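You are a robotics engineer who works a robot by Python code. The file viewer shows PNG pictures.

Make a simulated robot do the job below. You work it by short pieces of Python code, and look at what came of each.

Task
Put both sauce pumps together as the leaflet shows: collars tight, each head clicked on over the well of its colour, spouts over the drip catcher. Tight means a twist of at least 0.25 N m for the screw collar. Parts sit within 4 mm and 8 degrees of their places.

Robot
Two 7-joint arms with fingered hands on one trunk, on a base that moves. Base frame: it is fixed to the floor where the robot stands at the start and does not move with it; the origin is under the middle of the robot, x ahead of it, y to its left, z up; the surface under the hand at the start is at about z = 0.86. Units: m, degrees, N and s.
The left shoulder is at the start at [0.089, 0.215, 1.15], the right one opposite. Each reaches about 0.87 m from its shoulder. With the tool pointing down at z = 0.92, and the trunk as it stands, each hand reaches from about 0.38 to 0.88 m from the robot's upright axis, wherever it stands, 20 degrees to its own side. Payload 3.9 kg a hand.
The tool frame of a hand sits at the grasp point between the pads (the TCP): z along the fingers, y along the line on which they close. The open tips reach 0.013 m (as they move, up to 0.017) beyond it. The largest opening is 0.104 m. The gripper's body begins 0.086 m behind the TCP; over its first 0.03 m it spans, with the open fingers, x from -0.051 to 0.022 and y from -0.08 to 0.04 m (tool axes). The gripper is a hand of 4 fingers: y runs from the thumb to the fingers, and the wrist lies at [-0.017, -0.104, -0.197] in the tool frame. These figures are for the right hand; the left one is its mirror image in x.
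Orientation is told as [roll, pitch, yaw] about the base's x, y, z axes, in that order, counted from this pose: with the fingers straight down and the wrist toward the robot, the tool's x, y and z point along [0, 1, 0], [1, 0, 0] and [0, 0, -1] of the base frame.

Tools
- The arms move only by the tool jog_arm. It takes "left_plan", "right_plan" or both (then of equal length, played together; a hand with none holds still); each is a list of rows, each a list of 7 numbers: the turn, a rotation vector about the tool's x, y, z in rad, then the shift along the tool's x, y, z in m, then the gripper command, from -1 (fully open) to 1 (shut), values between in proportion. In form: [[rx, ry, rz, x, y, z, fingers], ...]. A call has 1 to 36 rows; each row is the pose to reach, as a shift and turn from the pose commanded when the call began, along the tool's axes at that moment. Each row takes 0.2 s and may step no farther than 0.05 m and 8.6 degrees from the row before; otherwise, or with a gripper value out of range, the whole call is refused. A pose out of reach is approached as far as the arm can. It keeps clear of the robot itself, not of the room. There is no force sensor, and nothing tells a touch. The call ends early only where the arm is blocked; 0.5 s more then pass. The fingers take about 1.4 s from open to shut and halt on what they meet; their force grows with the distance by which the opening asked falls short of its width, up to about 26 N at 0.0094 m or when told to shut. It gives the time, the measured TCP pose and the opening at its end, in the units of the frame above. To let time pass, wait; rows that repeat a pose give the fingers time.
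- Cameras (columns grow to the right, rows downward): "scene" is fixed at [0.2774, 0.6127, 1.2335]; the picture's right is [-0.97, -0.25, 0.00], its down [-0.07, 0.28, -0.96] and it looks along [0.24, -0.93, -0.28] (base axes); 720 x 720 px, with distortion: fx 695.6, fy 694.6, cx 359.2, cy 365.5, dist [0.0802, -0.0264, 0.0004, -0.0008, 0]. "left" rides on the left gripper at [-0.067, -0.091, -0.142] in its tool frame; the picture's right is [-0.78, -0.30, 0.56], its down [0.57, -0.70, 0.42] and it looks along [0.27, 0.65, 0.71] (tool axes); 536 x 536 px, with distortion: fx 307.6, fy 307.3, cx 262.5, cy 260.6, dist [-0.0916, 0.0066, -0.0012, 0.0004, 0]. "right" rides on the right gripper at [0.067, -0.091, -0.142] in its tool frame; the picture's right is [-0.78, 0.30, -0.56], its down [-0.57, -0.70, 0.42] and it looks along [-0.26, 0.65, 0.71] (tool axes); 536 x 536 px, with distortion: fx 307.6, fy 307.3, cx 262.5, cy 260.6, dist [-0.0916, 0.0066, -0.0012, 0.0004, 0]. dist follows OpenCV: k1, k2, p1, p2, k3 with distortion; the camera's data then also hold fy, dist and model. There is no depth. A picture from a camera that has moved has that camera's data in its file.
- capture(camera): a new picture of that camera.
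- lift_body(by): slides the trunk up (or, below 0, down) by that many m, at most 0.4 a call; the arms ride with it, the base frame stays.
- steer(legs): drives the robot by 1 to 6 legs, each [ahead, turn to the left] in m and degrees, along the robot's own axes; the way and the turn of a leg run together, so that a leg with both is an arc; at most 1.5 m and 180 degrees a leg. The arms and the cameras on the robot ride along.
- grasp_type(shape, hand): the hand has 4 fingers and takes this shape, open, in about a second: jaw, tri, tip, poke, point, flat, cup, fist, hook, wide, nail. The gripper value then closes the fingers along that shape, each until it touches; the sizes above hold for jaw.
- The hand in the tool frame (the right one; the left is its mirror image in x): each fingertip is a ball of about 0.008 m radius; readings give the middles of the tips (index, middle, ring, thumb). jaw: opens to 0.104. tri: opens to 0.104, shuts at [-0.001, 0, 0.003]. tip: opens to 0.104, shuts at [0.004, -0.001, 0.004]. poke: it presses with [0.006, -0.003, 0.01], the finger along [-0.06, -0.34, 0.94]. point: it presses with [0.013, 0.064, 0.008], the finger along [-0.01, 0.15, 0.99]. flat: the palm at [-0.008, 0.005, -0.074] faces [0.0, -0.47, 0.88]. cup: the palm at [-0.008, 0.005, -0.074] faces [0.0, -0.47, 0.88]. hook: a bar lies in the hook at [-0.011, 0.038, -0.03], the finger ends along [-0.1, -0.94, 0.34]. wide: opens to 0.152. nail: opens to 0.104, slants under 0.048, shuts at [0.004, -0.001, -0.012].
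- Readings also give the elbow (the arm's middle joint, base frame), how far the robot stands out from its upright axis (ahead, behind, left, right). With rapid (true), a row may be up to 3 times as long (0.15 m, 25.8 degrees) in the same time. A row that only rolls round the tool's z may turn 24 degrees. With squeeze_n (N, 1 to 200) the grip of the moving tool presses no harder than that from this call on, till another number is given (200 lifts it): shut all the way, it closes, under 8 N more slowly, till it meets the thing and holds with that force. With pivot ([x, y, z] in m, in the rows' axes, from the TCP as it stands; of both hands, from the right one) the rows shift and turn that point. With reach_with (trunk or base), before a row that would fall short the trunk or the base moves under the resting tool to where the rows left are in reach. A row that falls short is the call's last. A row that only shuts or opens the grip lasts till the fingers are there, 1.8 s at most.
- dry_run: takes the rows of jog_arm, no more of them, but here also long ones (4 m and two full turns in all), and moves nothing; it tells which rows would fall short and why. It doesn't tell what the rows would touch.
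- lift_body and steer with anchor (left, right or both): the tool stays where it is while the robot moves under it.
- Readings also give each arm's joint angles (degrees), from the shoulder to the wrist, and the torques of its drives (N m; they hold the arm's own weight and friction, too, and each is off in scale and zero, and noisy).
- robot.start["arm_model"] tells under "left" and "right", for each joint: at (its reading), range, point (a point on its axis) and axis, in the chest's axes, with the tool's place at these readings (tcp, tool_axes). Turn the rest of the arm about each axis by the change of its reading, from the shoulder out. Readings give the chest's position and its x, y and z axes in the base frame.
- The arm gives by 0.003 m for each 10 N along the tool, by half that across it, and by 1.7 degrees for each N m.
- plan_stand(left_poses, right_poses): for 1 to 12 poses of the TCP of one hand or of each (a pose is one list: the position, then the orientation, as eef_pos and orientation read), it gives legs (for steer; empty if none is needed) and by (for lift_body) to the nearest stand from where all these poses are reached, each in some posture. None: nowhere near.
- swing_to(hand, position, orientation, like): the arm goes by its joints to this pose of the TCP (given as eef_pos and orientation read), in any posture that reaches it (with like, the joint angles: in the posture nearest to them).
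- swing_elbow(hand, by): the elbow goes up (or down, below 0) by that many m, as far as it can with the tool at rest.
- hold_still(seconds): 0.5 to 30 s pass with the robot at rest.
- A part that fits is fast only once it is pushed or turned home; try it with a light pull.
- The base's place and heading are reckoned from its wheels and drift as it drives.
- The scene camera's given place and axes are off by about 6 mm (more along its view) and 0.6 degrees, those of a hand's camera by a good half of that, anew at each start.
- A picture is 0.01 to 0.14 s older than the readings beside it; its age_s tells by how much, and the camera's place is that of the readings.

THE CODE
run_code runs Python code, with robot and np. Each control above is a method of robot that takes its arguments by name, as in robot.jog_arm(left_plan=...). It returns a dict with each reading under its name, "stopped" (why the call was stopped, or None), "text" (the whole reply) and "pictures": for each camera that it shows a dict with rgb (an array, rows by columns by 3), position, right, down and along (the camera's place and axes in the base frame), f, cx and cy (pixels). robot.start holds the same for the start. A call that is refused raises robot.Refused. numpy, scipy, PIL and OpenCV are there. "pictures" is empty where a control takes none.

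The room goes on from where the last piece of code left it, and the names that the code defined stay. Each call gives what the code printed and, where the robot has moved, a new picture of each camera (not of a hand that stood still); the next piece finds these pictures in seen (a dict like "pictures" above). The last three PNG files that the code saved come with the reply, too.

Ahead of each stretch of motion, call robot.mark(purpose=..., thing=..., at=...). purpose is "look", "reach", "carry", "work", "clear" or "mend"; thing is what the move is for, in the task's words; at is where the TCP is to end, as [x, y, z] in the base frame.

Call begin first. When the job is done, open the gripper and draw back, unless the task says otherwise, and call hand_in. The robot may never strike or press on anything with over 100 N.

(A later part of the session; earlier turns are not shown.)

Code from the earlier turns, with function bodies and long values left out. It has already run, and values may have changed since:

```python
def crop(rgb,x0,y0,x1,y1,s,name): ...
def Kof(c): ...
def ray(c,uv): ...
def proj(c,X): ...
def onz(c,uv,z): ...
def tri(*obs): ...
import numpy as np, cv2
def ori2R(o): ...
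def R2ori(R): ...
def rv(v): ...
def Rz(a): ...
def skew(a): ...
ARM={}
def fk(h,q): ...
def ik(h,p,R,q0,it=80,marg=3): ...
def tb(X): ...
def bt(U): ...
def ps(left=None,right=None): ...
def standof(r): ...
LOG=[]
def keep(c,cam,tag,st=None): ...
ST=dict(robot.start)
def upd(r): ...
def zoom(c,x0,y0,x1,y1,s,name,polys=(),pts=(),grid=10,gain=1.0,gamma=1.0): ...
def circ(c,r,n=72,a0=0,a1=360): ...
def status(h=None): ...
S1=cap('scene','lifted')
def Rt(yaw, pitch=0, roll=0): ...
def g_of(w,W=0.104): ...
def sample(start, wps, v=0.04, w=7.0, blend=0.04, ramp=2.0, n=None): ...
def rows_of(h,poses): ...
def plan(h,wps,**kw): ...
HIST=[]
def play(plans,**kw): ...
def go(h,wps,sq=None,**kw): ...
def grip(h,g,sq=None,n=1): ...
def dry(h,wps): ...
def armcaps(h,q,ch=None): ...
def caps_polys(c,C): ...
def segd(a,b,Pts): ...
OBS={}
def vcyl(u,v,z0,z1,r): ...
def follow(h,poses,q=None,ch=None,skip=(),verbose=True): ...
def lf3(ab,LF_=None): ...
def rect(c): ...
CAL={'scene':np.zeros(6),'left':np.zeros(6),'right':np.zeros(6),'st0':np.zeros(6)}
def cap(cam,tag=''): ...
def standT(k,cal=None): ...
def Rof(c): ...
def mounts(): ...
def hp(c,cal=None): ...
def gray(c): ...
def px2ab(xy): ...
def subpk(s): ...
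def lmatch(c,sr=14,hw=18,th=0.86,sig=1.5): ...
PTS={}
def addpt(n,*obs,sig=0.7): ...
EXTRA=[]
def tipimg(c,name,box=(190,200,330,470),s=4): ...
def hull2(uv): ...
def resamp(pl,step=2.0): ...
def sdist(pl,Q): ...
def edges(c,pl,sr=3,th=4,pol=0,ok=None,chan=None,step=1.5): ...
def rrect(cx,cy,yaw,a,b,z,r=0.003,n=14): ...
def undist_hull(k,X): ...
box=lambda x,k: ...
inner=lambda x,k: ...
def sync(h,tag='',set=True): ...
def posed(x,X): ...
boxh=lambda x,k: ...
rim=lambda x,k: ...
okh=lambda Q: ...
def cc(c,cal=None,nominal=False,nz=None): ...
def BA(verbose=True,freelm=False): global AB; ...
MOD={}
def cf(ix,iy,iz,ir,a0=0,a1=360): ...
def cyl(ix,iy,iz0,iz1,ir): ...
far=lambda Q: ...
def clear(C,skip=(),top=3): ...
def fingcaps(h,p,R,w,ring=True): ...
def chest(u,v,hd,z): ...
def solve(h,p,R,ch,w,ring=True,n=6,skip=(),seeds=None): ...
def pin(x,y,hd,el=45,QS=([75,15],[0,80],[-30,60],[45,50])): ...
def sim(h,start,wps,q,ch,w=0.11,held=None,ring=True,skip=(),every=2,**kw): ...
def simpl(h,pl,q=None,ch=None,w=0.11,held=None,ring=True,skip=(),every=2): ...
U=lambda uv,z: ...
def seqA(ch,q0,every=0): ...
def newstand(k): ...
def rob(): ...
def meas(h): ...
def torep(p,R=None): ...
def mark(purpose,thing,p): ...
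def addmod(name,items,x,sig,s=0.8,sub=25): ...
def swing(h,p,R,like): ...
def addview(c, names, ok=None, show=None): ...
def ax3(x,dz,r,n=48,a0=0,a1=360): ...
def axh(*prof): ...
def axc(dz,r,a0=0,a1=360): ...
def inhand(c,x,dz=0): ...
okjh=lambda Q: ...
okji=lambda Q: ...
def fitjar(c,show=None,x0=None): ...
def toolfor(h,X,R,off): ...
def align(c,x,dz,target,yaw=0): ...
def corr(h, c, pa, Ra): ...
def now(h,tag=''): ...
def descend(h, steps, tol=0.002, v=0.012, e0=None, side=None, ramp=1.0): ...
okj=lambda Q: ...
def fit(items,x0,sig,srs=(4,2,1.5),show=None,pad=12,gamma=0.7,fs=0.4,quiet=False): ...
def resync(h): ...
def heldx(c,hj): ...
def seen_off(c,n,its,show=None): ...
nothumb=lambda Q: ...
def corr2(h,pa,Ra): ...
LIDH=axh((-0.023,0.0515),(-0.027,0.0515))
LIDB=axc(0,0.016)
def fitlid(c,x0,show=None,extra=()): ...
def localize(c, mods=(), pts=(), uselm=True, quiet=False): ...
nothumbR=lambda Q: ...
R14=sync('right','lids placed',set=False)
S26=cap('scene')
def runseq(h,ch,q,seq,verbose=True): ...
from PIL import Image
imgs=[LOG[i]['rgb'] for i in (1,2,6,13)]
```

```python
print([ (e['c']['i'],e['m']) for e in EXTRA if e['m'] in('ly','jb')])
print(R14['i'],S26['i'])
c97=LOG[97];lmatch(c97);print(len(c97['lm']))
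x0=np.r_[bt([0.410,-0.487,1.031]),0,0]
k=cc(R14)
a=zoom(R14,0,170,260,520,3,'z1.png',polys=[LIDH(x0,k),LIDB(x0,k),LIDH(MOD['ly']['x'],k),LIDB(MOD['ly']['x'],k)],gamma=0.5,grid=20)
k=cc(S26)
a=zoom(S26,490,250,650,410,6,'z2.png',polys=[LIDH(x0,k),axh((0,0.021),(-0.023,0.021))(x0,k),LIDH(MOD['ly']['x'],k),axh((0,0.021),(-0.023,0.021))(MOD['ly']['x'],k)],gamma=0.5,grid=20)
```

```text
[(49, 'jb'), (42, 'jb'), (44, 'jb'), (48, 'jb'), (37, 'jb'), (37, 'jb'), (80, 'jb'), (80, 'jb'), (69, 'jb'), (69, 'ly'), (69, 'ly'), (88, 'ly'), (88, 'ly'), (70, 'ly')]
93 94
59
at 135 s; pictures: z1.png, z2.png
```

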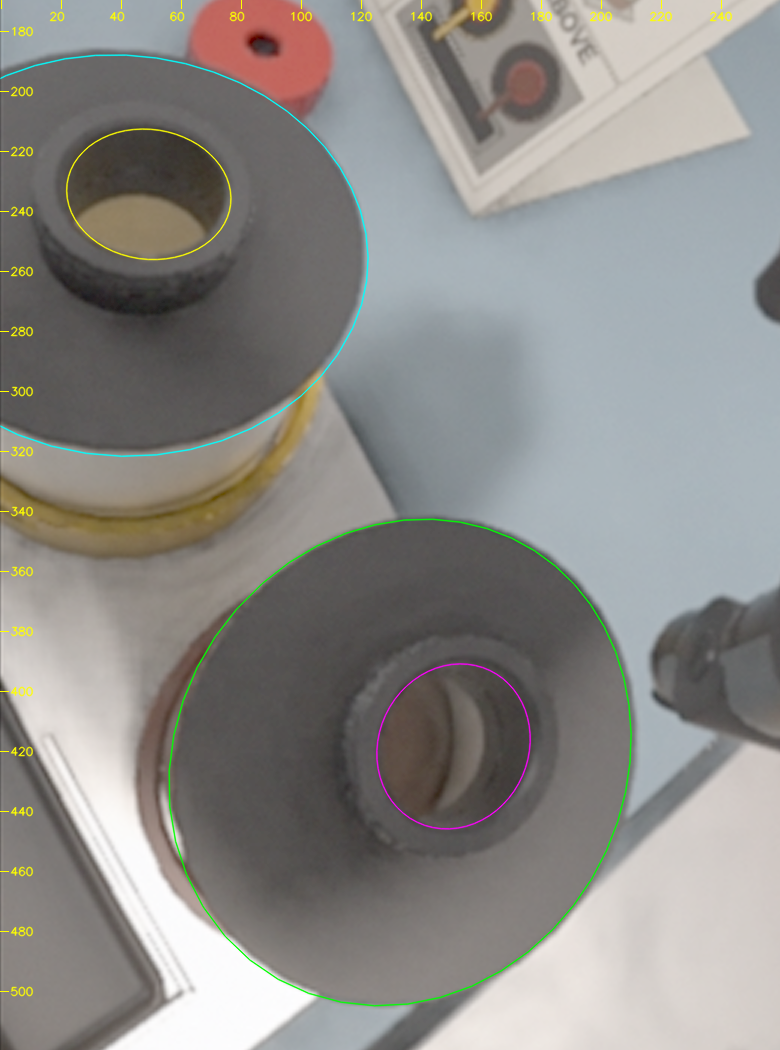

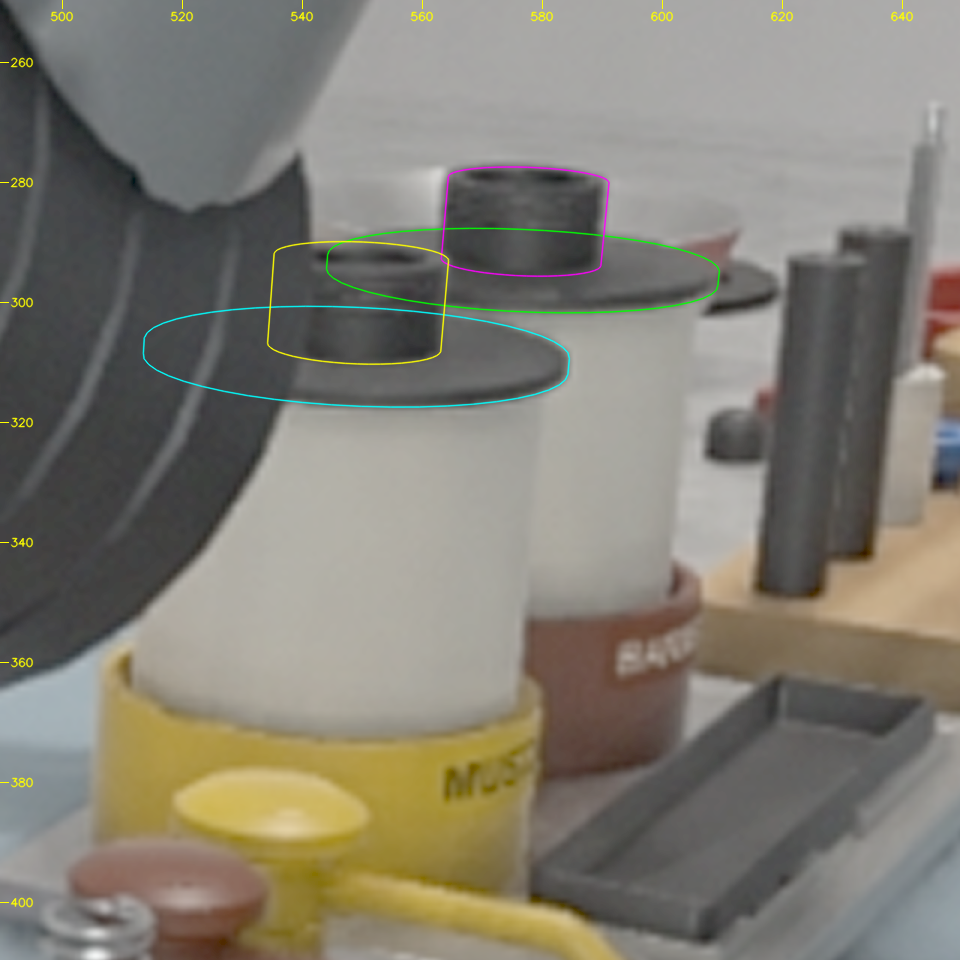

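```python
NECK=axh((0,0.0205),(-0.023,0.0205))
okb=lambda Q:~((Q[:,0]<85)&(Q[:,1]<470))
its=[(R14,LIDH,dict(ok=okb,pol=1)),(R14,LIDB,dict(pol=1,th=1.0,ok=lambda Q:Q[:,0]>150)),(S26,NECK,dict(pol=1,ok=lambda Q:(Q[:,1]<286)&(Q[:,0]>560))),(S26,LIDH,dict(pol=1,ok=lambda Q:(Q[:,1]>298.5)&(Q[:,0]>568)&(Q[:,0]<603)))]
x=fit(its,x0,[.003,.003,.002,0,0],show='z1.png',gamma=0.5);print(tb(x[:3]))
addmod('lb',its,x,[.01,.01,.01,1e-5,1e-5])
its=[(R14,LIDH,dict(pol=1,ok=lambda Q:(Q[:,0]<60)|(Q[:,1]>215))),(R14,LIDB,dict(pol=1,th=1.0,ok=lambda Q:Q[:,1]<232))]
x=fit(its,MOD['ly']['x'],[.003,.003,.002,0,0],show='z2.png',gamma=0.5);print(tb(x[:3]))
addmod('ly',its,x,None)
BA(False)
for n in MOD:print(n,tb(MOD[n]['x'][:3]))
for n in PTS:print(n,tb(PTS[n]['X']))
```

```text
fit [ 0.2134 -0.6015  1.031   0.      0.    ] sd [0.1 0.1 0.1] [(93, 223, 0.49, 0.49), (93, 22, 0.69, -0.69), (94, 27, 0.16, 0.15), (94, 24, 0.15, 0.15)]
[ 0.4114 -0.4879  1.031 ]
fit [ 0.2573 -0.4719  1.0326 -0.     -0.    ] sd [0.1 0.1 0.2] [(93, 171, 0.08, 0.01)]
[ 0.4069 -0.3512  1.0326]
scene [-1.3  1.3  5.7  3.6 -1.6 -4.9] +- [1.1 1.3 1.  1.1 1.1 0.8]
left [-0.7  1.  -1.9  1.8 -3.1 -2.7] +- [0.7 0.7 0.8 1.  0.9 0.9]
right [ 0.3  0.   1.6 -1.  -2.5 -2. ] +- [0.7 0.6 0.7 1.  0.9 0.8]
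st1 [-2.1 -2.3  0.4 -0.2  0.7 -8. ] +- [1.2 1.1 0.4 0.8 0.8 1.2]
st2 [ 1.  -1.1 -0.3  0.7 -0.8 -1.5] +- [0.8 0.7 0.3 0.6 0.7 0.9]
wy [ 0.4096 -0.3529  0.9199]
wb [ 0.4086 -0.4878  0.9192]
jy [ 0.4079 -0.3526  1.0053]
jb [ 0.4095 -0.4875  1.0049]
ly [ 0.4069 -0.3524  1.0311]
lb [ 0.4108 -0.4893  1.0308]
collarL [0.4813 0.1394 0.8844]
collarR [ 0.5086 -0.23    0.8846]
tube1 [0.371  0.1714 1.0166]
tube2 [0.3706 0.1065 1.016 ]
ball1 [0.313  0.1723 0.8901]
ball2 [0.3126 0.1274 0.8897]
p1top [0.3703 0.0469 0.9987]
p2top [ 0.3702 -0.0082  0.9986]
p1base [0.3704 0.0468 0.883 ]
p2base [ 0.3701 -0.008   0.8833]
trayBL [0.4009 0.2015 0.8834]
trayFL [0.2856 0.2023 0.8839]
baseBL [ 0.4709 -0.2872  0.8729]
seatFL [ 0.2928 -0.312   0.8818]
seatFR [ 0.2933 -0.5289  0.8813]
baseFR [ 0.2822 -0.5545  0.8728]
baseFL [ 0.2835 -0.2857  0.8733]
at 135 s; pictures: z1.png, z2.png
```

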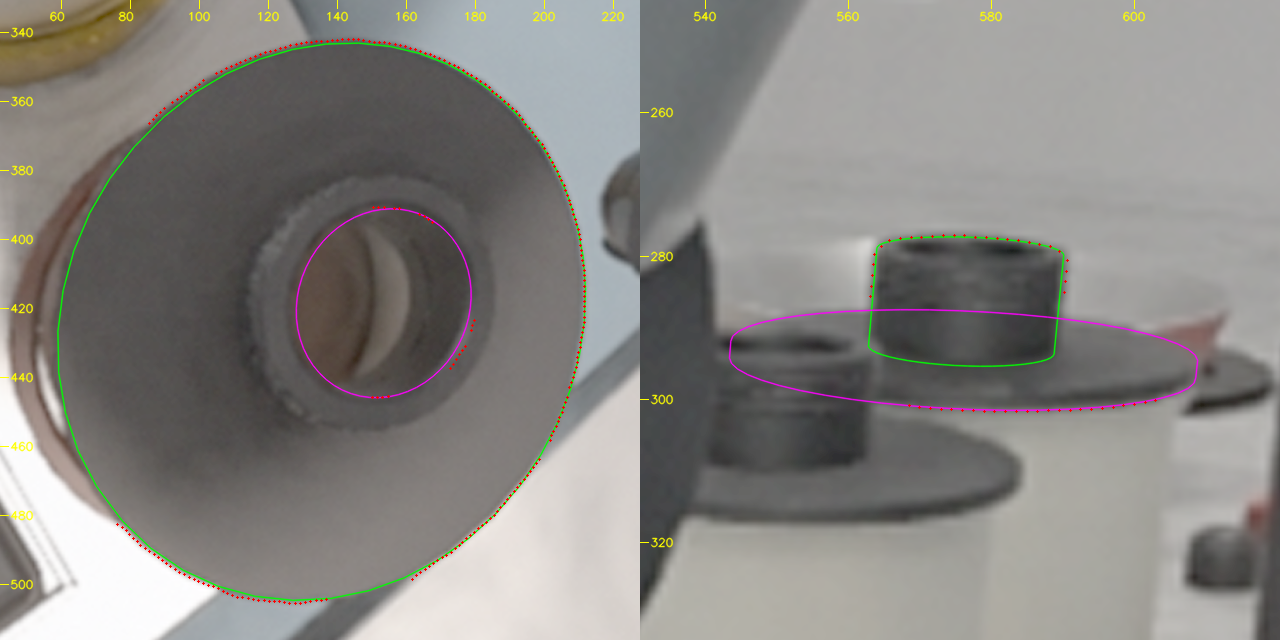

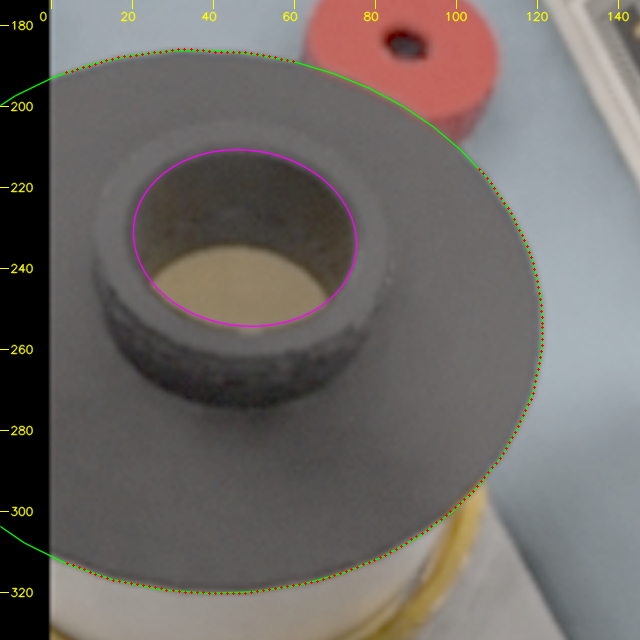

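```python
print(ARM['left']['rng'].T, ARM['right']['rng'].T)
p,R=meas('right');print(np.round((np.array(ST['right_fingertips'])-np.array(ST['right_eef_pos']))@ori2R(ST['right_orientation']),4))
qL=np.array(ST['left_joint angles']);qR=np.array(ST['right_joint angles'])
seqL=[('st',0.36,-0.05,1.2,-27),('t2',0.371,0.107,1.05,-20),('t2',0.371,0.107,1.01,-20),('t2u',0.371,0.107,1.06,-20),('mid',0.39,-0.1,1.2,-35),('pb',0.41,-0.489,1.19,-45),('pb',0.41,-0.489,1.04,-45),('pb',0.41,-0.489,1.1,-45),
('t1',0.371,0.171,1.06,-20),('t1',0.371,0.171,1.01,-20),('t1u',0.371,0.171,1.17,-20),('py',0.407,-0.352,1.19,-40),('py',0.407,-0.352,1.04,-40),('py',0.407,-0.352,1.1,-40),
('b',0.313,0.127,1.05,-20),('b',0.313,0.127,0.897,-20),('b',0.313,0.127,1.05,-20),('pb',0.41,-0.489,1.09,-45),('pb',0.41,-0.489,1.05,-45),
('b',0.313,0.172,1.05,-20),('b',0.313,0.172,0.897,-20),('b',0.313,0.172,1.05,-20),('py',0.407,-0.352,1.05,-40),
('s',0.37,-0.06,1.03,-45),('s',0.37,-0.06,0.93,-45),('s',0.37,-0.06,1.1,-45),('pb',0.41,-0.489,1.1,-45),
('p',0.37,0.047,1.05,-30),('p',0.37,0.047,0.99,-30),('p',0.37,0.047,1.15,-30),('pb',0.41,-0.489,1.16,-45),('pb',0.41,-0.489,1.1,-45),('cl',0.481,0.139,1.1,-20),('cl',0.481,0.139,0.88,-20),('cl',0.481,0.139,1.1,-20),('pb',0.41,-0.489,1.16,-45),('pb',0.41,-0.489,1.04,-45)]
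for st in [(-0.117,-0.115,-15),(-0.117,-0.115,-22),(-0.15,-0.12,-20)]:
    print(st);print(runseq('left',chest(*st,1.40),qL,seqL,verbose=True))
```

```text
.  147.  147.  144.  164.  115.  172.]]
[[ 0.7057 -0.1438  1.0806]
 [ 0.7088 -0.1656  1.0804]
 [ 0.6674 -0.1893  1.1406]
 [ 0.6293 -0.1662  1.084 ]]
(-0.117, -0.115, -15)
   st [   9.  -18.   -7.  139.  -15. -112.  -15.] 0.0001 [ 0.05 -0.03  1.13]
   t2 [ -8. -14.  19. 133.   8. -89. -30.] 0.0002 [-0.02  0.03  1.12]
   t2 [-10. -16.  19. 128.   9. -82. -32.] 0.0001 [-0.03  0.02  1.12]
   t2u [ -7. -14.  19. 134.   8. -91. -29.] 0.0001 [-0.01  0.03  1.12]
   mid [  16.  -17.   -7.  130.  -10. -110.  -15.] 0.0001 [ 0.08 -0.03  1.14]
   pb [ 59. -20. -29.  62.   5. -79.  25.] 0.0001 [ 0.18 -0.12  1.27]
   pb [ 49. -20. -37.  48.   2. -59.  28.] 0.0001 [ 0.16 -0.11  1.23]
   pb [ 52. -20. -34.  56.   3. -68.  27.] 0.0001 [ 0.17 -0.11  1.24]
   t1 [-22.  19.  18. 133.  34. -79. -10.] 0.0002 [-0.05  0.2   1.14]
   t1 [-23.  16.  15. 127.  31. -72. -13.] 0.0001 [-0.06  0.19  1.14]
   t1u [  -9.   21.   28.  141.   39. -101.   -5.] 0.0002 [0.02 0.2  1.13]
   py [ 34. -20. -24.  93.  -9. -93.  11.] 0.0018 [ 0.13 -0.08  1.19]
   py [ 21. -15. -30.  84. -10. -72.  13.] 0.0001 [ 0.09 -0.04  1.15]
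   py [ 25. -17. -28.  89. -10. -81.  12.] 0.0001 [ 0.1  -0.06  1.16]
   b [-15. -20.  22. 141.  11. -91. -37.] 0.0041 [-0.05  0.01  1.13]
   b [-23. -19.  21. 120.  17. -65. -44.] 0.0002 [-0.09  0.02  1.13]
   b [-15. -20.  22. 141.  11. -91. -37.] 0.0037 [-0.05  0.01  1.13]
   pb [ 51. -20. -34.  55.   2. -67.  26.] 0.0042 [ 0.17 -0.11  1.24]
   pb [ 50. -20. -36.  50.   2. -61.  28.] 0.0002 [ 0.16 -0.11  1.23]
   b [-20.  -8.  27. 140.  24. -89. -31.] 0.0002 [-0.07  0.07  1.12]
   b [-23. -12.  26. 118.  25. -66. -44.] 0.0002 [-0.08  0.06  1.13]
   b [-20.  -8.  27. 140.  24. -89. -31.] 0.0001 [-0.07  0.07  1.12]
   py [ 20. -20. -26.  84. -14. -73.   9.] 0.0001 [ 0.08 -0.06  1.15]
   s [-10.  -0.  -9. 127.  13. -83. -22.] 0.0001 [-0.02  0.08  1.11]
   s [-14.  -1.  -9. 113.  14. -67. -27.] 0.0001 [-0.04  0.09  1.11]
   s [ -4.  -0.  -8. 134.  13. -96. -18.] 0.0002 [0.02 0.07 1.11]
   pb [ 51. -20. -33.  56.   3. -68.  26.] 0.0002 [ 0.17 -0.11  1.24]
   p [-18.  17.  -1. 135.  22. -79.  -6.] 0.0002 [-0.03  0.18  1.13]
   p [-21.  15.  -3. 127.  20. -69.  -9.] 0.0001 [-0.05  0.17  1.13]
   p [   2.   -7.   11.  141.    9. -108.  -22.] 0.0002 [0.04 0.04 1.11]
   pb [ 56. -20. -30.  60.   4. -76.  25.] 0.0002 [ 0.18 -0.12  1.25]
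   pb [ 51. -20. -34.  56.   3. -68.  26.] 0.0001 [ 0.17 -0.11  1.24]
   cl [  3.  20.  17. 117.  28. -88.  -8.] 0.0001 [0.08 0.17 1.13]
   cl [ -2.  13.  11.  89.  25. -55. -20.] 0.0002 [0.04 0.15 1.12]
   cl [  3.  20.  17. 117.  28. -88.  -8.] 0.0001 [0.08 0.17 1.13]
   pb [ 56. -18. -33.  61.   7. -76.  27.] 0.0001 [ 0.18 -0.11  1.26]
   pb [ 50. -19. -39.  48.   4. -59.  29.] 0.0001 [ 0.17 -0.11  1.23]
0.004166690706765599
(-0.117, -0.115, -22)
   st [  10.  -20.    1.  141.  -18. -112.  -19.] 0.0158 [ 0.06 -0.06  1.14]
   t2 [ -7. -18.  31. 137.   9. -91. -34.] 0.0168 [-0.   -0.    1.12]
   t2 [-10. -20.  31. 132.  10. -84. -37.] 0.0002 [-0.02 -0.01  1.12]
   t2u [ -6. -17.  31. 138.   9. -92. -33.] 0.0001 [-0.    0.    1.12]
   mid [  15.  -20.    1.  136.  -13. -112.  -20.] 0.0002 [ 0.08 -0.06  1.14]
   pb [ 51. -20. -20.  70.  -5. -83.  20.] 0.0001 [ 0.17 -0.14  1.24]
   pb [ 40. -19. -26.  58.  -8. -64.  23.] 0.0002 [ 0.15 -0.12  1.2 ]
   pb [ 43. -19. -24.  65.  -7. -72.  21.] 0.0001 [ 0.16 -0.13  1.21]
   t1 [-23.   8.  30. 135.  33. -84. -18.] 0.0002 [-0.04  0.15  1.13]
   t1 [-24.   5.  28. 130.  31. -76. -23.] 0.0001 [-0.05  0.13  1.13]
   t1u [  -1.    7.   43.  141.   31. -112.  -19.] 0.007 [0.07 0.11 1.12]
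   py [ 30. -20. -18. 100. -14. -95.   8.] 0.0209 [ 0.12 -0.1   1.18]
   py [ 15. -16. -23.  91. -15. -74.  10.] 0.0001 [ 0.08 -0.06  1.14]
   py [ 20. -18. -22.  96. -15. -83.   9.] 0.0001 [ 0.09 -0.07  1.15]
   b [-13. -20.  35. 141.  16. -93. -38.] 0.0205 [-0.03  0.    1.12]
   b [-27. -19.  27. 122.  22. -64. -44.] 0.013 [-0.09  0.02  1.14]
   b [-13. -20.  35. 141.  16. -93. -38.] 0.0179 [-0.03  0.    1.12]
   pb [ 42. -20. -23.  64.  -8. -71.  21.] 0.0208 [ 0.15 -0.13  1.21]
   pb [ 40. -20. -25.  59.  -9. -65.  22.] 0.0002 [ 0.15 -0.12  1.2 ]
   b [ -7. -20.  48. 141.  21. -98. -45.] 0.0144 [-0.01 -0.    1.12]
   b [-19. -19.  40. 120.  27. -70. -52.] 0.0002 [-0.06  0.02  1.13]
   b [ -7. -20.  48. 141.  21. -98. -45.] 0.0037 [-0.01 -0.    1.12]
   py [ 15. -20. -20.  91. -17. -74.   6.] 0.0126 [ 0.07 -0.07  1.15]
   s [-15.  -4.  -2. 131.  13. -84. -25.] 0.0001 [-0.02  0.06  1.11]
   s [-19.  -4.  -2. 118.  14. -67. -31.] 0.0001 [-0.04  0.07  1.12]
   s [ -8.  -3.  -1. 139.  13. -97. -21.] 0.0002 [0.01 0.06 1.11]
   pb [ 43. -20. -23.  65.  -8. -72.  21.] 0.0002 [ 0.15 -0.13  1.21]
   p [-22.   4.  10. 138.  20. -83. -16.] 0.0002 [-0.04  0.12  1.12]
   p [-25.   2.   8. 130.  19. -72. -20.] 0.0001 [-0.06  0.11  1.13]
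   p [  12.  -20.   29.  141.   -2. -112.  -38.] 0.0119 [ 0.07 -0.05  1.13]
   pb [ 48. -20. -21.  69.  -6. -80.  20.] 0.011 [ 0.16 -0.14  1.23]
   pb [ 43. -19. -24.  65.  -7. -72.  21.] 0.0001 [ 0.16 -0.13  1.21]
   cl [  2.  12.  29. 121.  25. -92. -16.] 0.0002 [0.09 0.12 1.12]
   cl [ -4.   5.  26.  93.  23. -59. -29.] 0.0002 [0.05 0.1  1.11]
   cl [  2.  12.  29. 121.  25. -92. -16.] 0.0001 [0.09 0.12 1.12]
   pb [ 48. -18. -23.  69.  -3. -80.  22.] 0.0001 [ 0.17 -0.13  1.23]
   pb [ 41. -17. -28.  59.  -6. -64.  24.] 0.0002 [ 0.16 -0.12  1.2 ]
0.02086846392313818
(-0.15, -0.12, -20)
   st [   8.    6.   -2.  141.    8. -111.    4.] 0.0001 [0.07 0.07 1.12]
   t2 [-13.   3.  19. 131.  19. -84. -16.] 0.0002 [-0.04  0.1   1.11]
   t2 [-15.   1.  18. 126.  19. -77. -18.] 0.0001 [-0.05  0.1   1.11]
   t2u [-13.   4.  20. 132.  20. -86. -15.] 0.0001 [-0.04  0.11  1.11]
   mid [  15.    5.   -3.  132.   11. -109.    1.] 0.0001 [0.1  0.05 1.13]
   pb [ 58. -14. -24.  64.   6. -80.  23.] 0.0001 [ 0.17 -0.13  1.26]
   pb [ 49. -14. -31.  51.   3. -60.  25.] 0.0001 [ 0.15 -0.12  1.23]
   pb [ 51. -14. -29.  58.   4. -69.  24.] 0.0 [ 0.16 -0.12  1.23]
   t1 [-20.  18.  26. 129.  36. -80. -12.] 0.0002 [-0.05  0.19  1.14]
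   t1 [-21.  15.  23. 124.  33. -73. -16.] 0.0001 [-0.06  0.17  1.13]
   t1u [-12.  26.  34. 137.  44. -97.  -3.] 0.0002 [0.   0.21 1.15]
   py [ 42.  10. -34. 100.  17. -92.  32.] 0.0002 [ 0.2  -0.01  1.2 ]
   py [ 31.  11. -42.  89.  10. -71.  33.] 0.0001 [0.17 0.02 1.17]
   py [ 35.  11. -39.  95.  13. -80.  32.] 0.0001 [0.18 0.02 1.18]
   b [-42.  38.  12. 140.  34. -59.  12.] 0.0001 [-0.11  0.28  1.23]
   b [-36.  30.  -2. 117.  23. -41.   6.] 0.0002 [-0.11  0.24  1.19]
   b [-43.  38.  12. 140.  34. -59.  12.] 0.0002 [-0.11  0.28  1.23]
   pb [ 55.  -4. -45.  61.  18. -66.  34.] 0.0001 [ 0.19 -0.09  1.24]
   pb [ 53.  -5. -47.  56.  17. -60.  35.] 0.0002 [ 0.19 -0.09  1.24]
   b [-50.  46.  19. 137.  43. -50.  11.] 0.0001 [-0.12  0.31  1.28]
   b [-39.  38.   0. 114.  32. -35.   5.] 0.0 [-0.1   0.28  1.22]
   b [-50.  47.  19. 137.  43. -49.  12.] 0.0002 [-0.12  0.31  1.28]
   py [ 35.  15. -46.  91.  14. -72.  37.] 0.0 [0.18 0.03 1.18]
   s [ -7.  53. -21. 128.  34. -58.  17.] 0.0002 [0.07 0.28 1.22]
   s [ -7.  46. -29. 114.  27. -46.  14.] 0.0002 [0.05 0.26 1.19]
   s [ -5.  58. -14. 136.  42. -66.  20.] 0.0002 [0.08 0.29 1.24]
   pb [ 59.   2. -53.  64.  26. -66.  40.] 0.0001 [ 0.22 -0.08  1.26]
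   p [-26.  66.  -5. 133.  36. -50.  30.] 0.0002 [0.02 0.33 1.29]
   p [-23.  60. -14. 125.  29. -45.  29.] 0.0002 [0.01 0.32 1.26]
   p [-38.  82.  19. 141.  54. -50.  36.] 0.0002 [0.03 0.35 1.38]
   pb [ 68.   9. -58.  70.  37. -69.  45.] 0.0002 [ 0.25 -0.07  1.31]
   pb [ 64.   7. -62.  65.  34. -63.  46.] 0.0001 [ 0.24 -0.07  1.28]
   cl [-17.  99. -10. 115.  60. -29.  41.] 0.0001 [0.1  0.33 1.43]
   cl [ -0.  62. -34.  87.  37. -24.  32.] 0.0001 [0.1  0.29 1.25]
   cl [-17. 100. -11. 115.  60. -29.  42.] 0.0001 [0.1  0.33 1.44]
   pb [ 69.  10. -60.  70.  39. -68.  46.] 0.0001 [ 0.25 -0.07  1.31]
   pb [ 62.   5. -68.  58.  33. -54.  48.] 0.0001 [ 0.23 -0.08  1.27]
0.00019746471776213727
at 135 s; pictures: none, as the robot has not moved
```

```python
print(ARM['left']['rng'].T);print(np.round(ST['right_fingertips'],4))
def runm(h,ch,q,seq):
    last=None;em=0;mm=[];qs=[]
    lo,hi=ARM[h]['rng'].T
    for n,u,v,z,yaw in seq:
        tgt=(bt([u,v,z]),Rt(yaw))
        for p,R,_ in ([(*tgt,0)] if last is None else sample((*last,0),[(*tgt,0)])):
            q,e=ik(h,ch[1].T@(p-ch[0]),ch[1].T@R,q);em=max(em,e);qs.append(q)
        last=tgt
    qs=np.array(qs);return round(em,4),np.round(qs.min(0)),np.round(qs.max(0))
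for d in (0.28,0.31,0.34,0.37):
    u=0.131-d*np.cos(np.radians(8));v=-0.080-d*np.sin(np.radians(8))
    for hd in (-14,-20,-26):
        print(d,hd,np.round([u,v],3),*runm('left',chest(u,v,hd,1.40),qL,seqL))
```

```text
[[ -66.  -23. -147.    2. -164. -115. -172.]
 [ 170.  147.  147.  144.  164.  115.  172.]]
[[ 0.0102  0.0393  0.0041]
 [-0.0118  0.0388  0.0045]
 [-0.029  -0.0075 -0.0543]
 [ 0.0005 -0.0398  0.003 ]]
0.28 -14 [-0.146 -0.119] 0.0002 [ -60.  -15.  -73.   41.   10. -106.   -2.] [ 76. 113.  23. 141.  59. -22.  62.]
0.28 -20 [-0.146 -0.119] 0.0009 [ -33.  -17.  -43.   50.   -8. -112.  -27.] [ 58.  33.  35. 141.  41. -50.  33.]
0.28 -26 [-0.146 -0.119] 0.0082 [ -23.  -20.  -17.   59.  -19. -112.  -52.] [ 51.  13.  48. 141.  37. -61.  18.]
0.31 -14 [-0.176 -0.123] 0.0002 [ -42.  -18.  -71.   29.   12. -104.   -3.] [ 77.  93.  21. 135.  63. -24.  47.]
0.31 -20 [-0.176 -0.123] 0.3297 [ -63.   -8.  -61.   47.   11. -105.  -33.] [ 66. 144.  63. 138. 161.  12. 105.]
0.31 -26 [-0.176 -0.123] 0.0002 [ -51.   -9.  -65.   56.   -1. -112.  -21.] [ 66. 119.  42. 140.  55.  -6.  71.]
0.34 -14 [-0.206 -0.127] 0.0041 [  -6.  -19. -144.   19.  -73. -102.   -4.] [116. 120.   8. 131.  99.  -3. 169.]
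0.34 -20 [-0.206 -0.127] 0.0002 [ -47.   -9.  -68.   37.   13. -104.   -7.] [ 74.  99.  29. 133.  70. -20.  47.]
0.34 -26 [-0.206 -0.127] 0.0002 [ -53.   -4.  -65.   50.    8. -107.  -14.] [ 69. 108.  39. 136.  73. -16.  54.]
0.37 -14 [-0.235 -0.131] 0.0221 [  -1.  -15. -141.   17.  -41. -100.   -5.] [112. 114.   8. 124. 104.   0. 133.]
0.37 -20 [-0.235 -0.131] 0.0002 [ -63.  -12.  -69.   17.   18. -102.   -8.] [ 77. 110.  25. 127.  74. -13.  70.]
0.37 -26 [-0.235 -0.131] 0.0002 [ -48.   -2.  -64.   42.   14. -103.  -10.] [ 70. 103.  37. 131.  79. -18.  48.]
at 135 s; pictures: none, as the robot has not moved
```

```python
seqR=[('st',0.25,-0.5,1.1,30),('st',0.33,-0.3,1.15,30)]+[(n,u,v,z,(30 if v>-0.2 else 15)) for n,u,v,z,y in seqL[1:-5]]
for d in (0.22,0.25,0.28,0.31):
    u=0.131-d*np.cos(np.radians(8));v=-0.080-d*np.sin(np.radians(8))
    for hd in (8,14,20):
        print(d,hd,np.round([u,v],3),*runm('right',chest(u,v,hd,1.40),qR,seqR))
runseq('right',chest(-0.117,-0.115,8,1.40),qR,seqR)
```

```text
0.22 8 [-0.087 -0.111] 0.3379 [-63.  -2. -95.  68. -22. -99. -26.] [ 57. 144.  63. 141.  82.   1. 143.]
0.22 14 [-0.087 -0.111] 0.2304 [ -63.  -20.  -67.   66.  -34. -112.  -37.] [ 49. 144.  55. 141.  84. -23. 135.]
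0.22 20 [-0.087 -0.111] 0.2898 [ -63.  -20. -144.   84.  -67. -112.  -41.] [108. 144.  61. 141.  85.  15. 164.]
0.25 8 [-0.117 -0.115] 0.3772 [-63.  30. -29. 106. -47. -78. -27.] [-16. 144.  66. 141.  81.   2. 165.]
0.25 14 [-0.117 -0.115] 0.238 [ -63.  -11.  -72.   63.  -18. -100.  -30.] [ 59. 144.  54. 141.  79. -20. 112.]
0.25 20 [-0.117 -0.115] 0.2071 [ -63.  -20.  -68.   67.  -33. -112.  -34.] [ 53. 144.  53. 141.  81. -30. 116.]
0.28 8 [-0.146 -0.119] 0.0002 [ -34.  -20.  -54.   48.  -23. -110.  -33.] [ 46.  34.  34. 141.  66. -51.  53.]
0.28 14 [-0.146 -0.119] 0.3261 [-63.   3. -87.  64. -29. -83. -27.] [ 55. 144.  60. 141.  81.   5. 157.]
0.28 20 [-0.146 -0.119] 0.2143 [-63.   4. -68.  68.  -5. -93. -30.] [ 57. 144.  50. 141.  78. -27. 114.]
0.31 8 [-0.176 -0.123] 0.0002 [ -29.  -20.  -55.   40.  -16. -100.  -22.] [ 54.  42.  30. 139.  64. -47.  54.]
0.31 14 [-0.176 -0.123] 0.0002 [ -36.  -20.  -42.   49.  -25. -107.  -24.] [ 45.  36.  38. 141.  66. -50.  48.]
0.31 20 [-0.176 -0.123] 0.3043 [ -63.    8. -144.   70.  -22.  -78.  -27.] [116. 144.  59. 141.  80.   5. 147.]
   st [-39.  30.  37. 140.  68. -78. -27.] 0.0 [-0.16 -0.49  1.21]
   st [-63. 110.  37. 141.  49. -30.  54.] 0.0248 [ 0.04 -0.59  1.49]
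   t2 [-63. 144.  52. 141.  29. -35. 107.] 0.2461 [ 0.17 -0.49  1.54]
   t2 [-63. 144.  48. 141.  24. -34. 109.] 0.2688 [ 0.17 -0.49  1.54]
   t2u [-63. 144.  52. 141.  31. -34. 104.] 0.2652 [ 0.17 -0.49  1.54]
   mid [-63. 144.  59. 132.  55. -38.  82.] 0.2333 [ 0.17 -0.48  1.55]
   pb [-63.  95.  49. 123.  81. -39.  21.] 0.0148 [-0.02 -0.61  1.46]
   pb [-63. 118.  13. 107.   5.  -2. 101.] 0.0179 [ 0.07 -0.58  1.5 ]
   pb [-20. 121. -27. 113.   3.   2. 104.] 0.0122 [ 0.06 -0.58  1.53]
   t1 [-63. 144.  50. 136.  23. -20. 111.] 0.2926 [ 0.17 -0.49  1.54]
   t1 [-63. 144.  45. 135.  16. -19. 115.] 0.3192 [ 0.17 -0.49  1.54]
   t1u [-63. 144.  62. 134.  42. -22.  98.] 0.3136 [ 0.17 -0.48  1.55]
   py [-59. 109.  44. 134.  60. -40.  56.] 0.2359 [ 0.04 -0.59  1.49]
   py [-63. 144.  13. 110. -31. -14. 161.] 0.0005 [ 0.16 -0.5   1.53]
   py [-43. 143.  -0. 117. -28.  -9. 159.] 0.0001 [ 0.13 -0.5   1.57]
   b [-63. 144.  47. 141.  14. -26. 119.] 0.2505 [ 0.17 -0.49  1.54]
   b [-63. 144.  37. 141.  13. -32. 116.] 0.3457 [ 0.17 -0.49  1.54]
   b [-63. 144.  51. 141.  29. -27. 107.] 0.3392 [ 0.17 -0.49  1.54]
   pb [-26. 119. -21. 112.   6.   0. 101.] 0.2429 [ 0.06 -0.58  1.52]
   pb [-63. 117.  14. 108.   7.  -2.  97.] 0.0102 [ 0.06 -0.59  1.49]
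   b [-63. 144.  49. 141.  14. -26. 120.] 0.286 [ 0.17 -0.49  1.54]
   b [-63. 144.  41. 141.  15. -32. 115.] 0.3773 [ 0.17 -0.49  1.54]
   b [-63. 144.  53. 141.  29. -26. 108.] 0.3709 [ 0.17 -0.48  1.54]
   py [-63. 139.  15. 113. -19. -15. 145.] 0.279 [ 0.15 -0.52  1.53]
   s [-63. 144.  36. 133.  11. -24. 115.] 0.1368 [ 0.17 -0.49  1.54]
   s [-63. 144.  28. 136.   3. -29. 119.] 0.2113 [ 0.17 -0.49  1.53]
   s [-63. 144.  44. 135.  26. -29. 104.] 0.205 [ 0.17 -0.49  1.54]
   pb [-16. 120. -29. 118.  29.  -3.  79.] 0.0866 [ 0.05 -0.58  1.53]
   p [-63. 144.  43. 133.  18. -19. 111.] 0.2022 [ 0.17 -0.49  1.54]
   p [-63. 144.  37. 133.   9. -18. 117.] 0.239 [ 0.17 -0.49  1.54]
   p [-63. 144.  57. 137.  39. -31.  99.] 0.2326 [ 0.17 -0.48  1.54]
   pb [-57.  95.  38. 123.  76. -36.  23.] 0.1409 [-0.02 -0.61  1.45]
   pb [-57. 104.  25. 119.  63. -21.  36.] 0.0002 [ 0.02 -0.61  1.47]
at 135 s; pictures: none, as the robot has not moved
```

```python
def after(legs,u=0.131,v=-0.080,hd=8):
    for a,t in legs:
        for i in range(50):
            h=np.radians(hd+t*(i+.5)/50);u+=a/50*np.cos(h);v+=a/50*np.sin(h)
        hd+=t
    return u,v,hd
legs=[[-0.26,0],[-0.06,-28]]
st=after(legs);print(st);ch=chest(*st,1.402)
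p,R,_,_=fk('left',qL);p0=ch[0]+ch[1]@p;R0L=ch[1]@R;print(tb(p0))
p,R,_,_=fk('right',qR);print(tb(ch[0]+ch[1]@p),[np.round(tb(c[1]),2) for c in armcaps('right',qR,ch)[:3]])
q,s=sim('left',(p0,R0L),[(bt([0.371,0.107,1.07]),Rt(-20))],qL,ch,w=0.07,every=3)
q,s=sim('left',s,[(bt([0.371,0.107,1.013]),)],q,ch,w=0.06,every=0,ring=False)
q,s=sim('left',s,[(bt([0.371,0.107,1.10]),),(bt([0.40,0.03,1.19]),Rt(-25)),(bt([0.411,-0.489,1.195]),Rt(-45))],q,ch,w=0.04,every=3,ring=False,held=(0.03,0.145,0.015),skip=('tube2',))
q,s=sim('left',s,[(bt([0.411,-0.489,1.036]),)],q,ch,w=0.04,every=3,ring=False)
k=cc(LOG[95])
pl=[]
for n,a,b,r in armcaps('left',q,ch):pl.append(proj(k,np.linspace(a,b,5)))
zoom(LOG[95],0,0,720,720,1,'z1.png',polys=pl,grid=0);
```

```text
(np.float64(-0.18554923737408754), np.float64(-0.10997549643048692), -20)
[ 0.2691 -0.1474  1.2212]
[-0.0692 -0.6133  1.1002] [array([-0.21, -0.34,  1.41]), array([-0.42, -0.39,  1.22]), array([-0.43, -0.42,  1.2 ])]
   [ 0.272 -0.139  1.216] [   9.  -20.  -18.  138.  -21. -112.   -9.] 0.0016 [-0.02 -0.05  1.14] [(0.234, 'fing', 'pist2'), (0.246, 'fing', 'pist2')]
   [ 0.307 -0.052  1.165] [   3.  -17.   -2.  139.  -11. -105.  -17.] 0.0 [-0.03 -0.02  1.13] [(0.15, 'fing', 'pist2'), (0.155, 'fing', 'pist2')]
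   [0.346 0.043 1.108] [  2. -12.  17. 133.   2. -97. -23.] 0.0 [-0.02  0.01  1.12] [(0.081, 'fing', 'tube2'), (0.088, 'fing', 'tube2')]
   [0.371 0.107 1.07 ] [  3.  -7.  28. 125.  10. -92. -26.] 0.0002 [-0.01  0.04  1.12] [(0.042, 'fing', 'tube2'), (0.042, 'fing', 'tube2')]
worst (0.042, 'fing', 'tube2', 9) emax 0.0016 q [  3.  -7.  28. 125.  10. -92. -26.]
worst (0.007, 'fing', 'tube2', 2) emax 0.0001 q [ -1.  -9.  28. 120.  10. -82. -29.]
   [0.371 0.107 1.023] [ -0.  -9.  28. 121.  10. -84. -29.] 0.0002 [-0.03  0.04  1.11] [(0.028, 'held', 'tube1'), (0.029, 'thumbtip', 'tube1')]
   [0.378 0.088 1.12 ] [   9.   -5.   26.  128.    8. -100.  -23.] 0.0 [0.02 0.04 1.12] [(0.023, 'held', 'pist1'), (0.046, 'held', 'tube1')]
   [0.4   0.008 1.188] [  20.   -3.   17.  126.    3. -108.  -16.] 0.0 [0.07 0.02 1.14] [(0.033, 'held', 'pist2'), (0.041, 'held', 'pist1')]
   [ 0.403 -0.106  1.191] [  23.   -8.    4.  119.   -4. -104.   -9.] 0.0 [ 0.07 -0.02  1.15] [(0.087, 'held', 'pist2'), (0.093, 'held', 'springs')]
   [ 0.405 -0.221  1.192] [ 30. -13.  -5. 107.  -8. -98.  -1.] 0.0 [ 0.08 -0.05  1.17] [(0.074, 'held', 'lidY'), (0.079, 'held', 'jarY')]
   [ 0.408 -0.336  1.194] [ 40. -16.  -9.  88.  -8. -91.   6.] 0.0 [ 0.1  -0.09  1.2 ] [(0.001, 'held', 'lidY'), (0.038, 'held', 'jarY')]
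   [ 0.41  -0.451  1.195] [ 57. -19. -10.  62.  -4. -79.  13.] 0.0001 [ 0.12 -0.13  1.26] [(0.008, 'held', 'lidB'), (0.032, 'held', 'jarB')]
   [ 0.411 -0.489  1.195] [ 66. -19.  -9.  49.  -1. -73.  15.] 0.0001 [ 0.13 -0.15  1.3 ] [(0.01, 'held', 'lidB'), (0.05, 'held', 'jarB')]
worst (0.001, 'held', 'lidY', 15) emax 0.0002 q [ 66. -19.  -9.  49.  -1. -73.  15.]
   [ 0.411 -0.489  1.185] [ 65. -20.  -9.  48.  -1. -72.  15.] 0.0001 [ 0.13 -0.15  1.3 ] [(0.138, 'thumbtip', 'lidB'), (0.14, 'fing', 'lidB')]
   [ 0.411 -0.489  1.076] [ 60. -20. -13.  37.  -2. -57.  17.] 0.0 [ 0.12 -0.14  1.27] [(0.029, 'thumbtip', 'lidB'), (0.032, 'fing', 'lidB')]
   [ 0.411 -0.489  1.036] [ 62. -20. -15.  28.  -1. -49.  19.] 0.0001 [ 0.12 -0.15  1.28] [(-0.003, 'thumbtip', 'lidB'), (0.003, 'fing', 'lidB')]
worst (-0.003, 'thumbtip', 'lidB', 5) emax 0.0001 q [ 62. -20. -15.  28.  -1. -49.  19.]
at 135 s; pictures: z1.png
```

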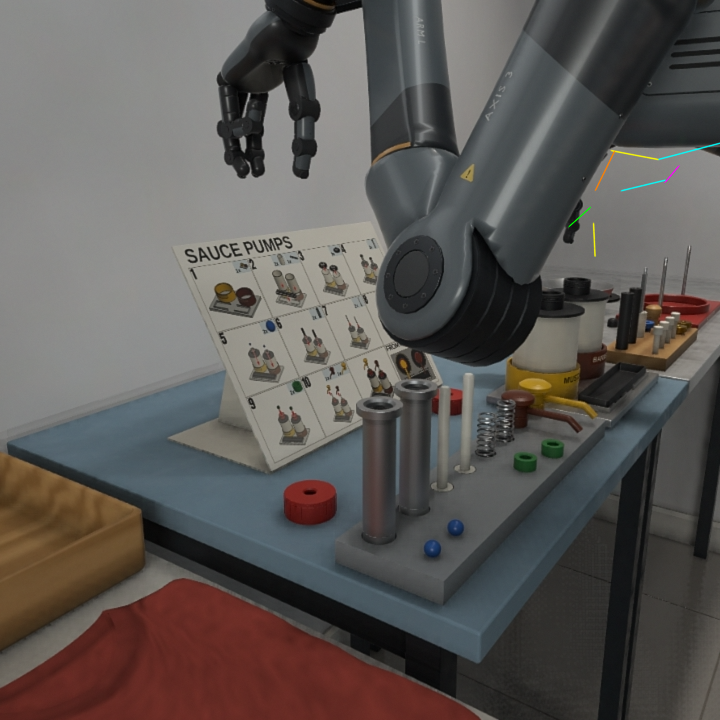

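```python
def cyc(h,ch,q,s,pick,zc,place,zp,yp=-25,yq=-45,verbose=True):
    out=[]
    def run(wps):
        nonlocal q,s
        W=[];R=s[1]
        for a in wps:
            if len(a)>1:R=a[1]
            W.append((a[0],R,0))
        em=0
        for p,R,_ in sample((s[0],s[1],0),W):q,e=ik(h,ch[1].T@(p-ch[0]),ch[1].T@R,q);em=max(em,e)
        s=(p,R);out.append((np.round(q).astype(int).tolist(),round(em,4)))
    run([(bt([pick[0],pick[1],max(1.07,pick[2]+0.05)]),Rt(yp)),(bt(pick),)])
    run([(bt([pick[0],pick[1],zc]),),(bt([place[0],place[1],zc]),Rt(yq)),(bt([place[0],place[1],zp]),)])
    run([(bt([place[0],place[1],zp+0.04]),)])
    if verbose:print('   ',out[0],out[1],np.round(tb(armcaps(h,q,ch)[1][1]),2))
    return q,s
PB=(0.411,-0.489);PY=(0.407,-0.352)
for legs in ([[-0.28,0],[0,-28]],[[-0.28,0],[0,-24]],[[-0.295,0],[0,-28]]):
    st=after(legs);print(st);ch=chest(*st,1.402)
    p,R,_,_=fk('left',qL);s=(ch[0]+ch[1]@p,ch[1]@R);q=qL
    for pick,zc,pl_,zp,yp in [((0.371,0.107,1.013),1.2,PB,1.036,-25),((0.371,0.171,1.013),1.2,PY,1.036,-25),((0.313,0.127,0.897),1.07,PB,1.05,-25),((0.313,0.172,0.897),1.07,PY,1.05,-25),
        ((0.37,-0.115,0.93),1.11,PB,1.05,-45),((0.37,-0.06,0.93),1.11,PY,1.05,-45),((0.37,0.047,0.99),1.17,PB,1.1,-30),((0.37,-0.008,0.99),1.17,PY,1.1,-30)]:
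        q,s=cyc('left',ch,q,s,pick,zc,pl_,zp,yp)
```

```text
(np.float64(-0.14627505924763975), np.float64(-0.1189684682688185), -20)
    ([-4, -14, 31, 126, 14, -86, -39], np.float64(0.0022)) ([49, -13, -34, 51, 4, -59, 27], np.float64(0.0023)) [ 0.16 -0.11  1.23]
    ([-23, 20, 22, 124, 39, -72, -18], np.float64(0.0002)) ([28, 7, -38, 89, 10, -70, 23], np.float64(0.0002)) [0.16 0.01 1.16]
    ([-21, -13, 27, 117, 24, -66, -45], np.float64(0.0002)) ([47, -20, -22, 50, -5, -61, 20], np.float64(0.0002)) [ 0.14 -0.13  1.23]
    ([-23, -4, 29, 115, 33, -66, -44], np.float64(0.0002)) ([22, -15, -19, 86, -7, -74, 3], np.float64(0.0001)) [ 0.09 -0.07  1.16]
    ([-10, -4, -7, 109, 10, -66, -24], np.float64(0.0002)) ([47, -20, -22, 50, -5, -61, 20], np.float64(0.0001)) [ 0.14 -0.13  1.23]
    ([-12, 0, -2, 112, 17, -67, -29], np.float64(0.0002)) ([23, -10, -23, 87, -3, -74, 7], np.float64(0.0001)) [ 0.1  -0.05  1.16]
    ([-17, 3, 9, 124, 19, -74, -21], np.float64(0.0001)) ([51, -13, -31, 59, 5, -69, 25], np.float64(0.0002)) [ 0.17 -0.12  1.24]
    ([-18, 14, -5, 124, 15, -68, -3], np.float64(0.0002)) ([31, 5, -34, 94, 11, -80, 21], np.float64(0.0002)) [ 0.17 -0.01  1.18]
(np.float64(-0.14627505924763975), np.float64(-0.1189684682688185), -16)
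    ([-5, -11, 24, 124, 13, -85, -35], np.float64(0.0016)) ([54, -18, -35, 42, 6, -55, 27], np.float64(0.0002)) [ 0.15 -0.12  1.25]
    ([-19, 20, 18, 122, 37, -73, -18], np.float64(0.0002)) ([36, 11, -48, 86, 16, -67, 30], np.float64(0.0002)) [0.18 0.03 1.19]
    ([-32, 38, -8, 115, 27, -39, 5], np.float64(0.0001)) ([57, -12, -46, 47, 16, -57, 32], np.float64(0.0005)) [ 0.18 -0.1   1.26]
    ([-33, 31, 3, 114, 38, -44, -13], np.float64(0.0002)) ([35, 9, -45, 87, 15, -70, 28], np.float64(0.0001)) [0.18 0.02 1.19]
    ([0, 31, -33, 108, 20, -54, 10], np.float64(0.0002)) ([58, -10, -50, 48, 20, -57, 35], np.float64(0.0001)) [ 0.19 -0.09  1.26]
    ([-5, 38, -28, 112, 26, -51, 6], np.float64(0.0002)) ([38, 13, -49, 88, 19, -68, 32], np.float64(0.0002)) [0.2  0.04 1.2 ]
    ([-18, 48, -14, 124, 29, -53, 17], np.float64(0.0002)) ([65, -1, -60, 58, 32, -61, 42], np.float64(0.0002)) [ 0.22 -0.08  1.3 ]
    ([-4, 63, -35, 124, 20, -48, 43], np.float64(0.0002)) ([51, 25, -60, 95, 32, -68, 45], np.float64(0.0002)) [0.25 0.06 1.27]
(np.float64(-0.16112908027876335), np.float64(-0.1210560647832195), -20)
    ([-3, -10, 30, 123, 15, -86, -36], np.float64(0.0019)) ([51, -13, -32, 47, 6, -57, 25], np.float64(0.0002)) [ 0.15 -0.12  1.24]
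    ([-20, 19, 23, 121, 39, -73, -19], np.float64(0.0002)) ([34, 15, -44, 88, 17, -67, 30], np.float64(0.0002)) [0.18 0.03 1.19]
    ([-35, 37, -3, 115, 30, -38, 3], np.float64(0.0001)) ([56, -3, -50, 53, 21, -58, 36], np.float64(0.0002)) [ 0.19 -0.09  1.26]
    ([-37, 41, 1, 112, 40, -35, -2], np.float64(0.0002)) ([38, 19, -48, 90, 21, -68, 34], np.float64(0.0002)) [0.2  0.04 1.2 ]
    ([1, 42, -36, 109, 22, -48, 20], np.float64(0.0002)) ([58, -1, -55, 54, 25, -57, 39], np.float64(0.0002)) [ 0.2  -0.09  1.27]
    ([-4, 50, -33, 112, 28, -43, 18], np.float64(0.0002)) ([41, 24, -53, 91, 25, -65, 39], np.float64(0.0002)) [0.22 0.05 1.22]
    ([-20, 65, -17, 123, 29, -42, 33], np.float64(0.0001)) ([67, 8, -66, 63, 38, -59, 47], np.float64(0.0002)) [ 0.24 -0.07  1.32]
    ([2, 79, -45, 123, 17, -38, 62], np.float64(0.0002)) ([52, 33, -61, 98, 35, -66, 48], np.float64(0.0002)) [0.26 0.07 1.29]
at 135 s; pictures: none, as the robot has not moved
```

```python
mark('reach','steel tube',bt([0.31,-0.157,1.22]))
r=upd(robot.steer(legs=[[-0.28,0],[0,-28]]));HIST.append({k:v for k,v in r.items() if k!='pictures'})
print(r['stopped'],ST['robot x, y, heading'],ST['chest position'])
newstand('st3')
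LB1=resync('left');RB1=resync('right');S27=cap('scene','stand B')
lmatch(LB1);lmatch(RB1);print(len(LB1.get('lm',[])),len(RB1.get('lm',[])))
status()
```

```text
None [-0.175, -0.056, -41.4] [-0.1758, -0.0555, 1.4034]
8 0
left p [ 0.234  -0.2581  1.2215] tb [ 0.3099 -0.1592  1.2215] ori [0.0, 0.1, -55.2] w 0.0593 err mm [-0.3 -0.1 -0.7] deg [0.04 0.01 0.19]
   q [15.3, 17.3, -24.2, 143.8, 11.9, -113.2, 26.8] elb [0.124 0.096 1.139] tq [9.45, 0.98, 3.18, 5.68, -0.91, 0.81, 0.15]
right p [-0.2497 -0.5689  1.0995] tb [-0.0336 -0.6204  1.0995] ori [-1.7, 0.5, -19.2] w 0.0632 err mm [-0.5 -1.  -0.3] deg [-0.14 -0.01 -0.05]
   q [-43.9, 26.2, 38.7, 142.9, 68.0, -77.9, -30.8] elb [-0.381 -0.394  1.218] tq [-0.6, 6.83, 5.0, 5.59, -0.56, 0.53, -0.02]
   t 138.9 stopped None chest [-0.1758, -0.0555, 1.4034] [-0.175, -0.056, -41.4]
at 139 s; pictures: scene, right, left
```

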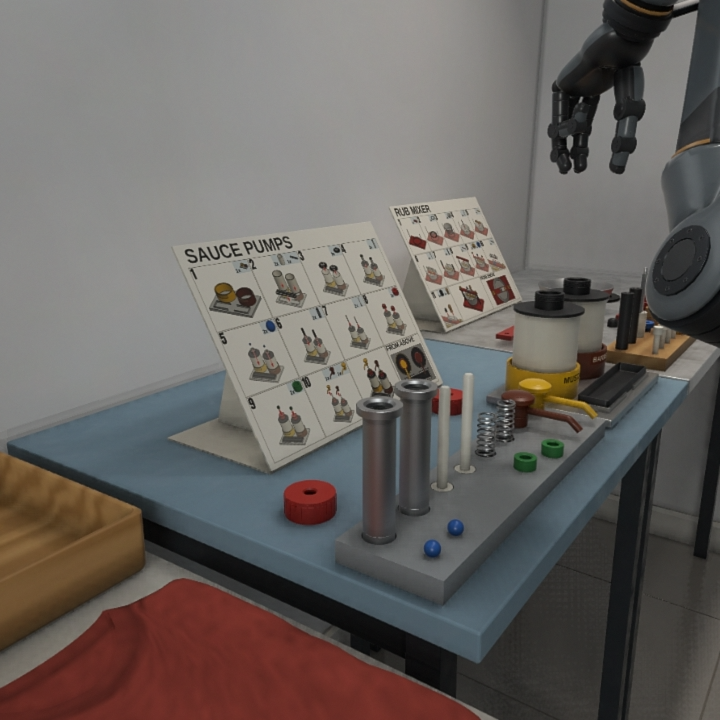

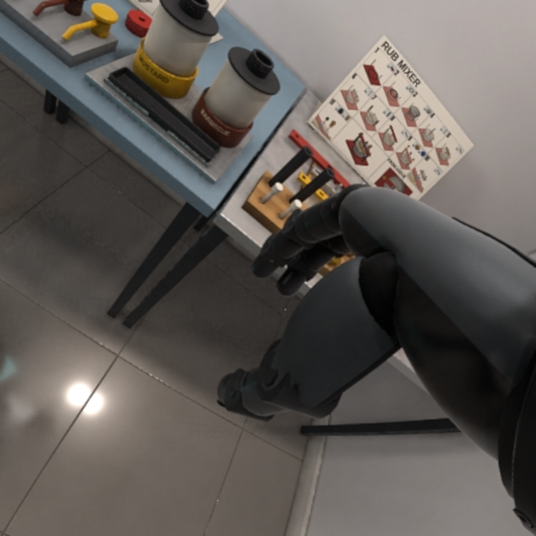

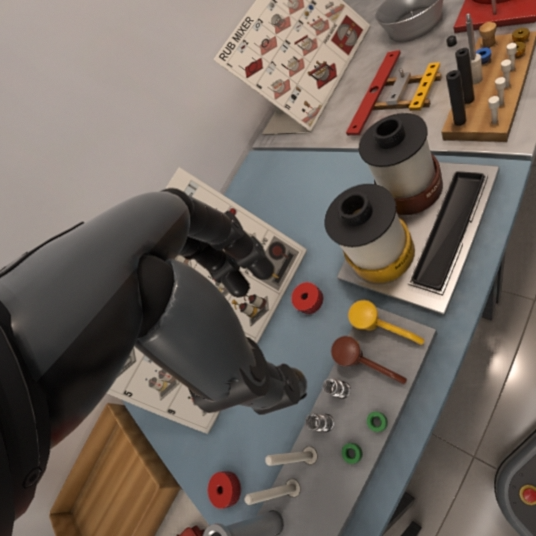

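```python
k=cc(LB1);P=[proj(k,PTS[n]['X']) for n in PTS]
pl=[f(MOD[n]['x'],k) for n in('ly','lb') for f in(LIDH,LIDB)]
zoom(LB1,195,270,455,536,4.5,'z1.png',pts=P,polys=pl,gamma=0.7,grid=20)
zoom(LB1,300,90,520,330,5,'z2.png',pts=P,polys=pl,gamma=0.6,grid=20)
k=cc(RB1);P=[proj(k,PTS[n]['X']) for n in PTS]
pl=[f(MOD[n]['x'],k) for n in('ly','lb') for f in(LIDH,LIDB)]
zoom(RB1,20,0,300,200,4,'z3.png',pts=P,polys=pl,gamma=0.6,grid=20);
```

```text
at 139 s; pictures: z1.png, z2.png, z3.png
```

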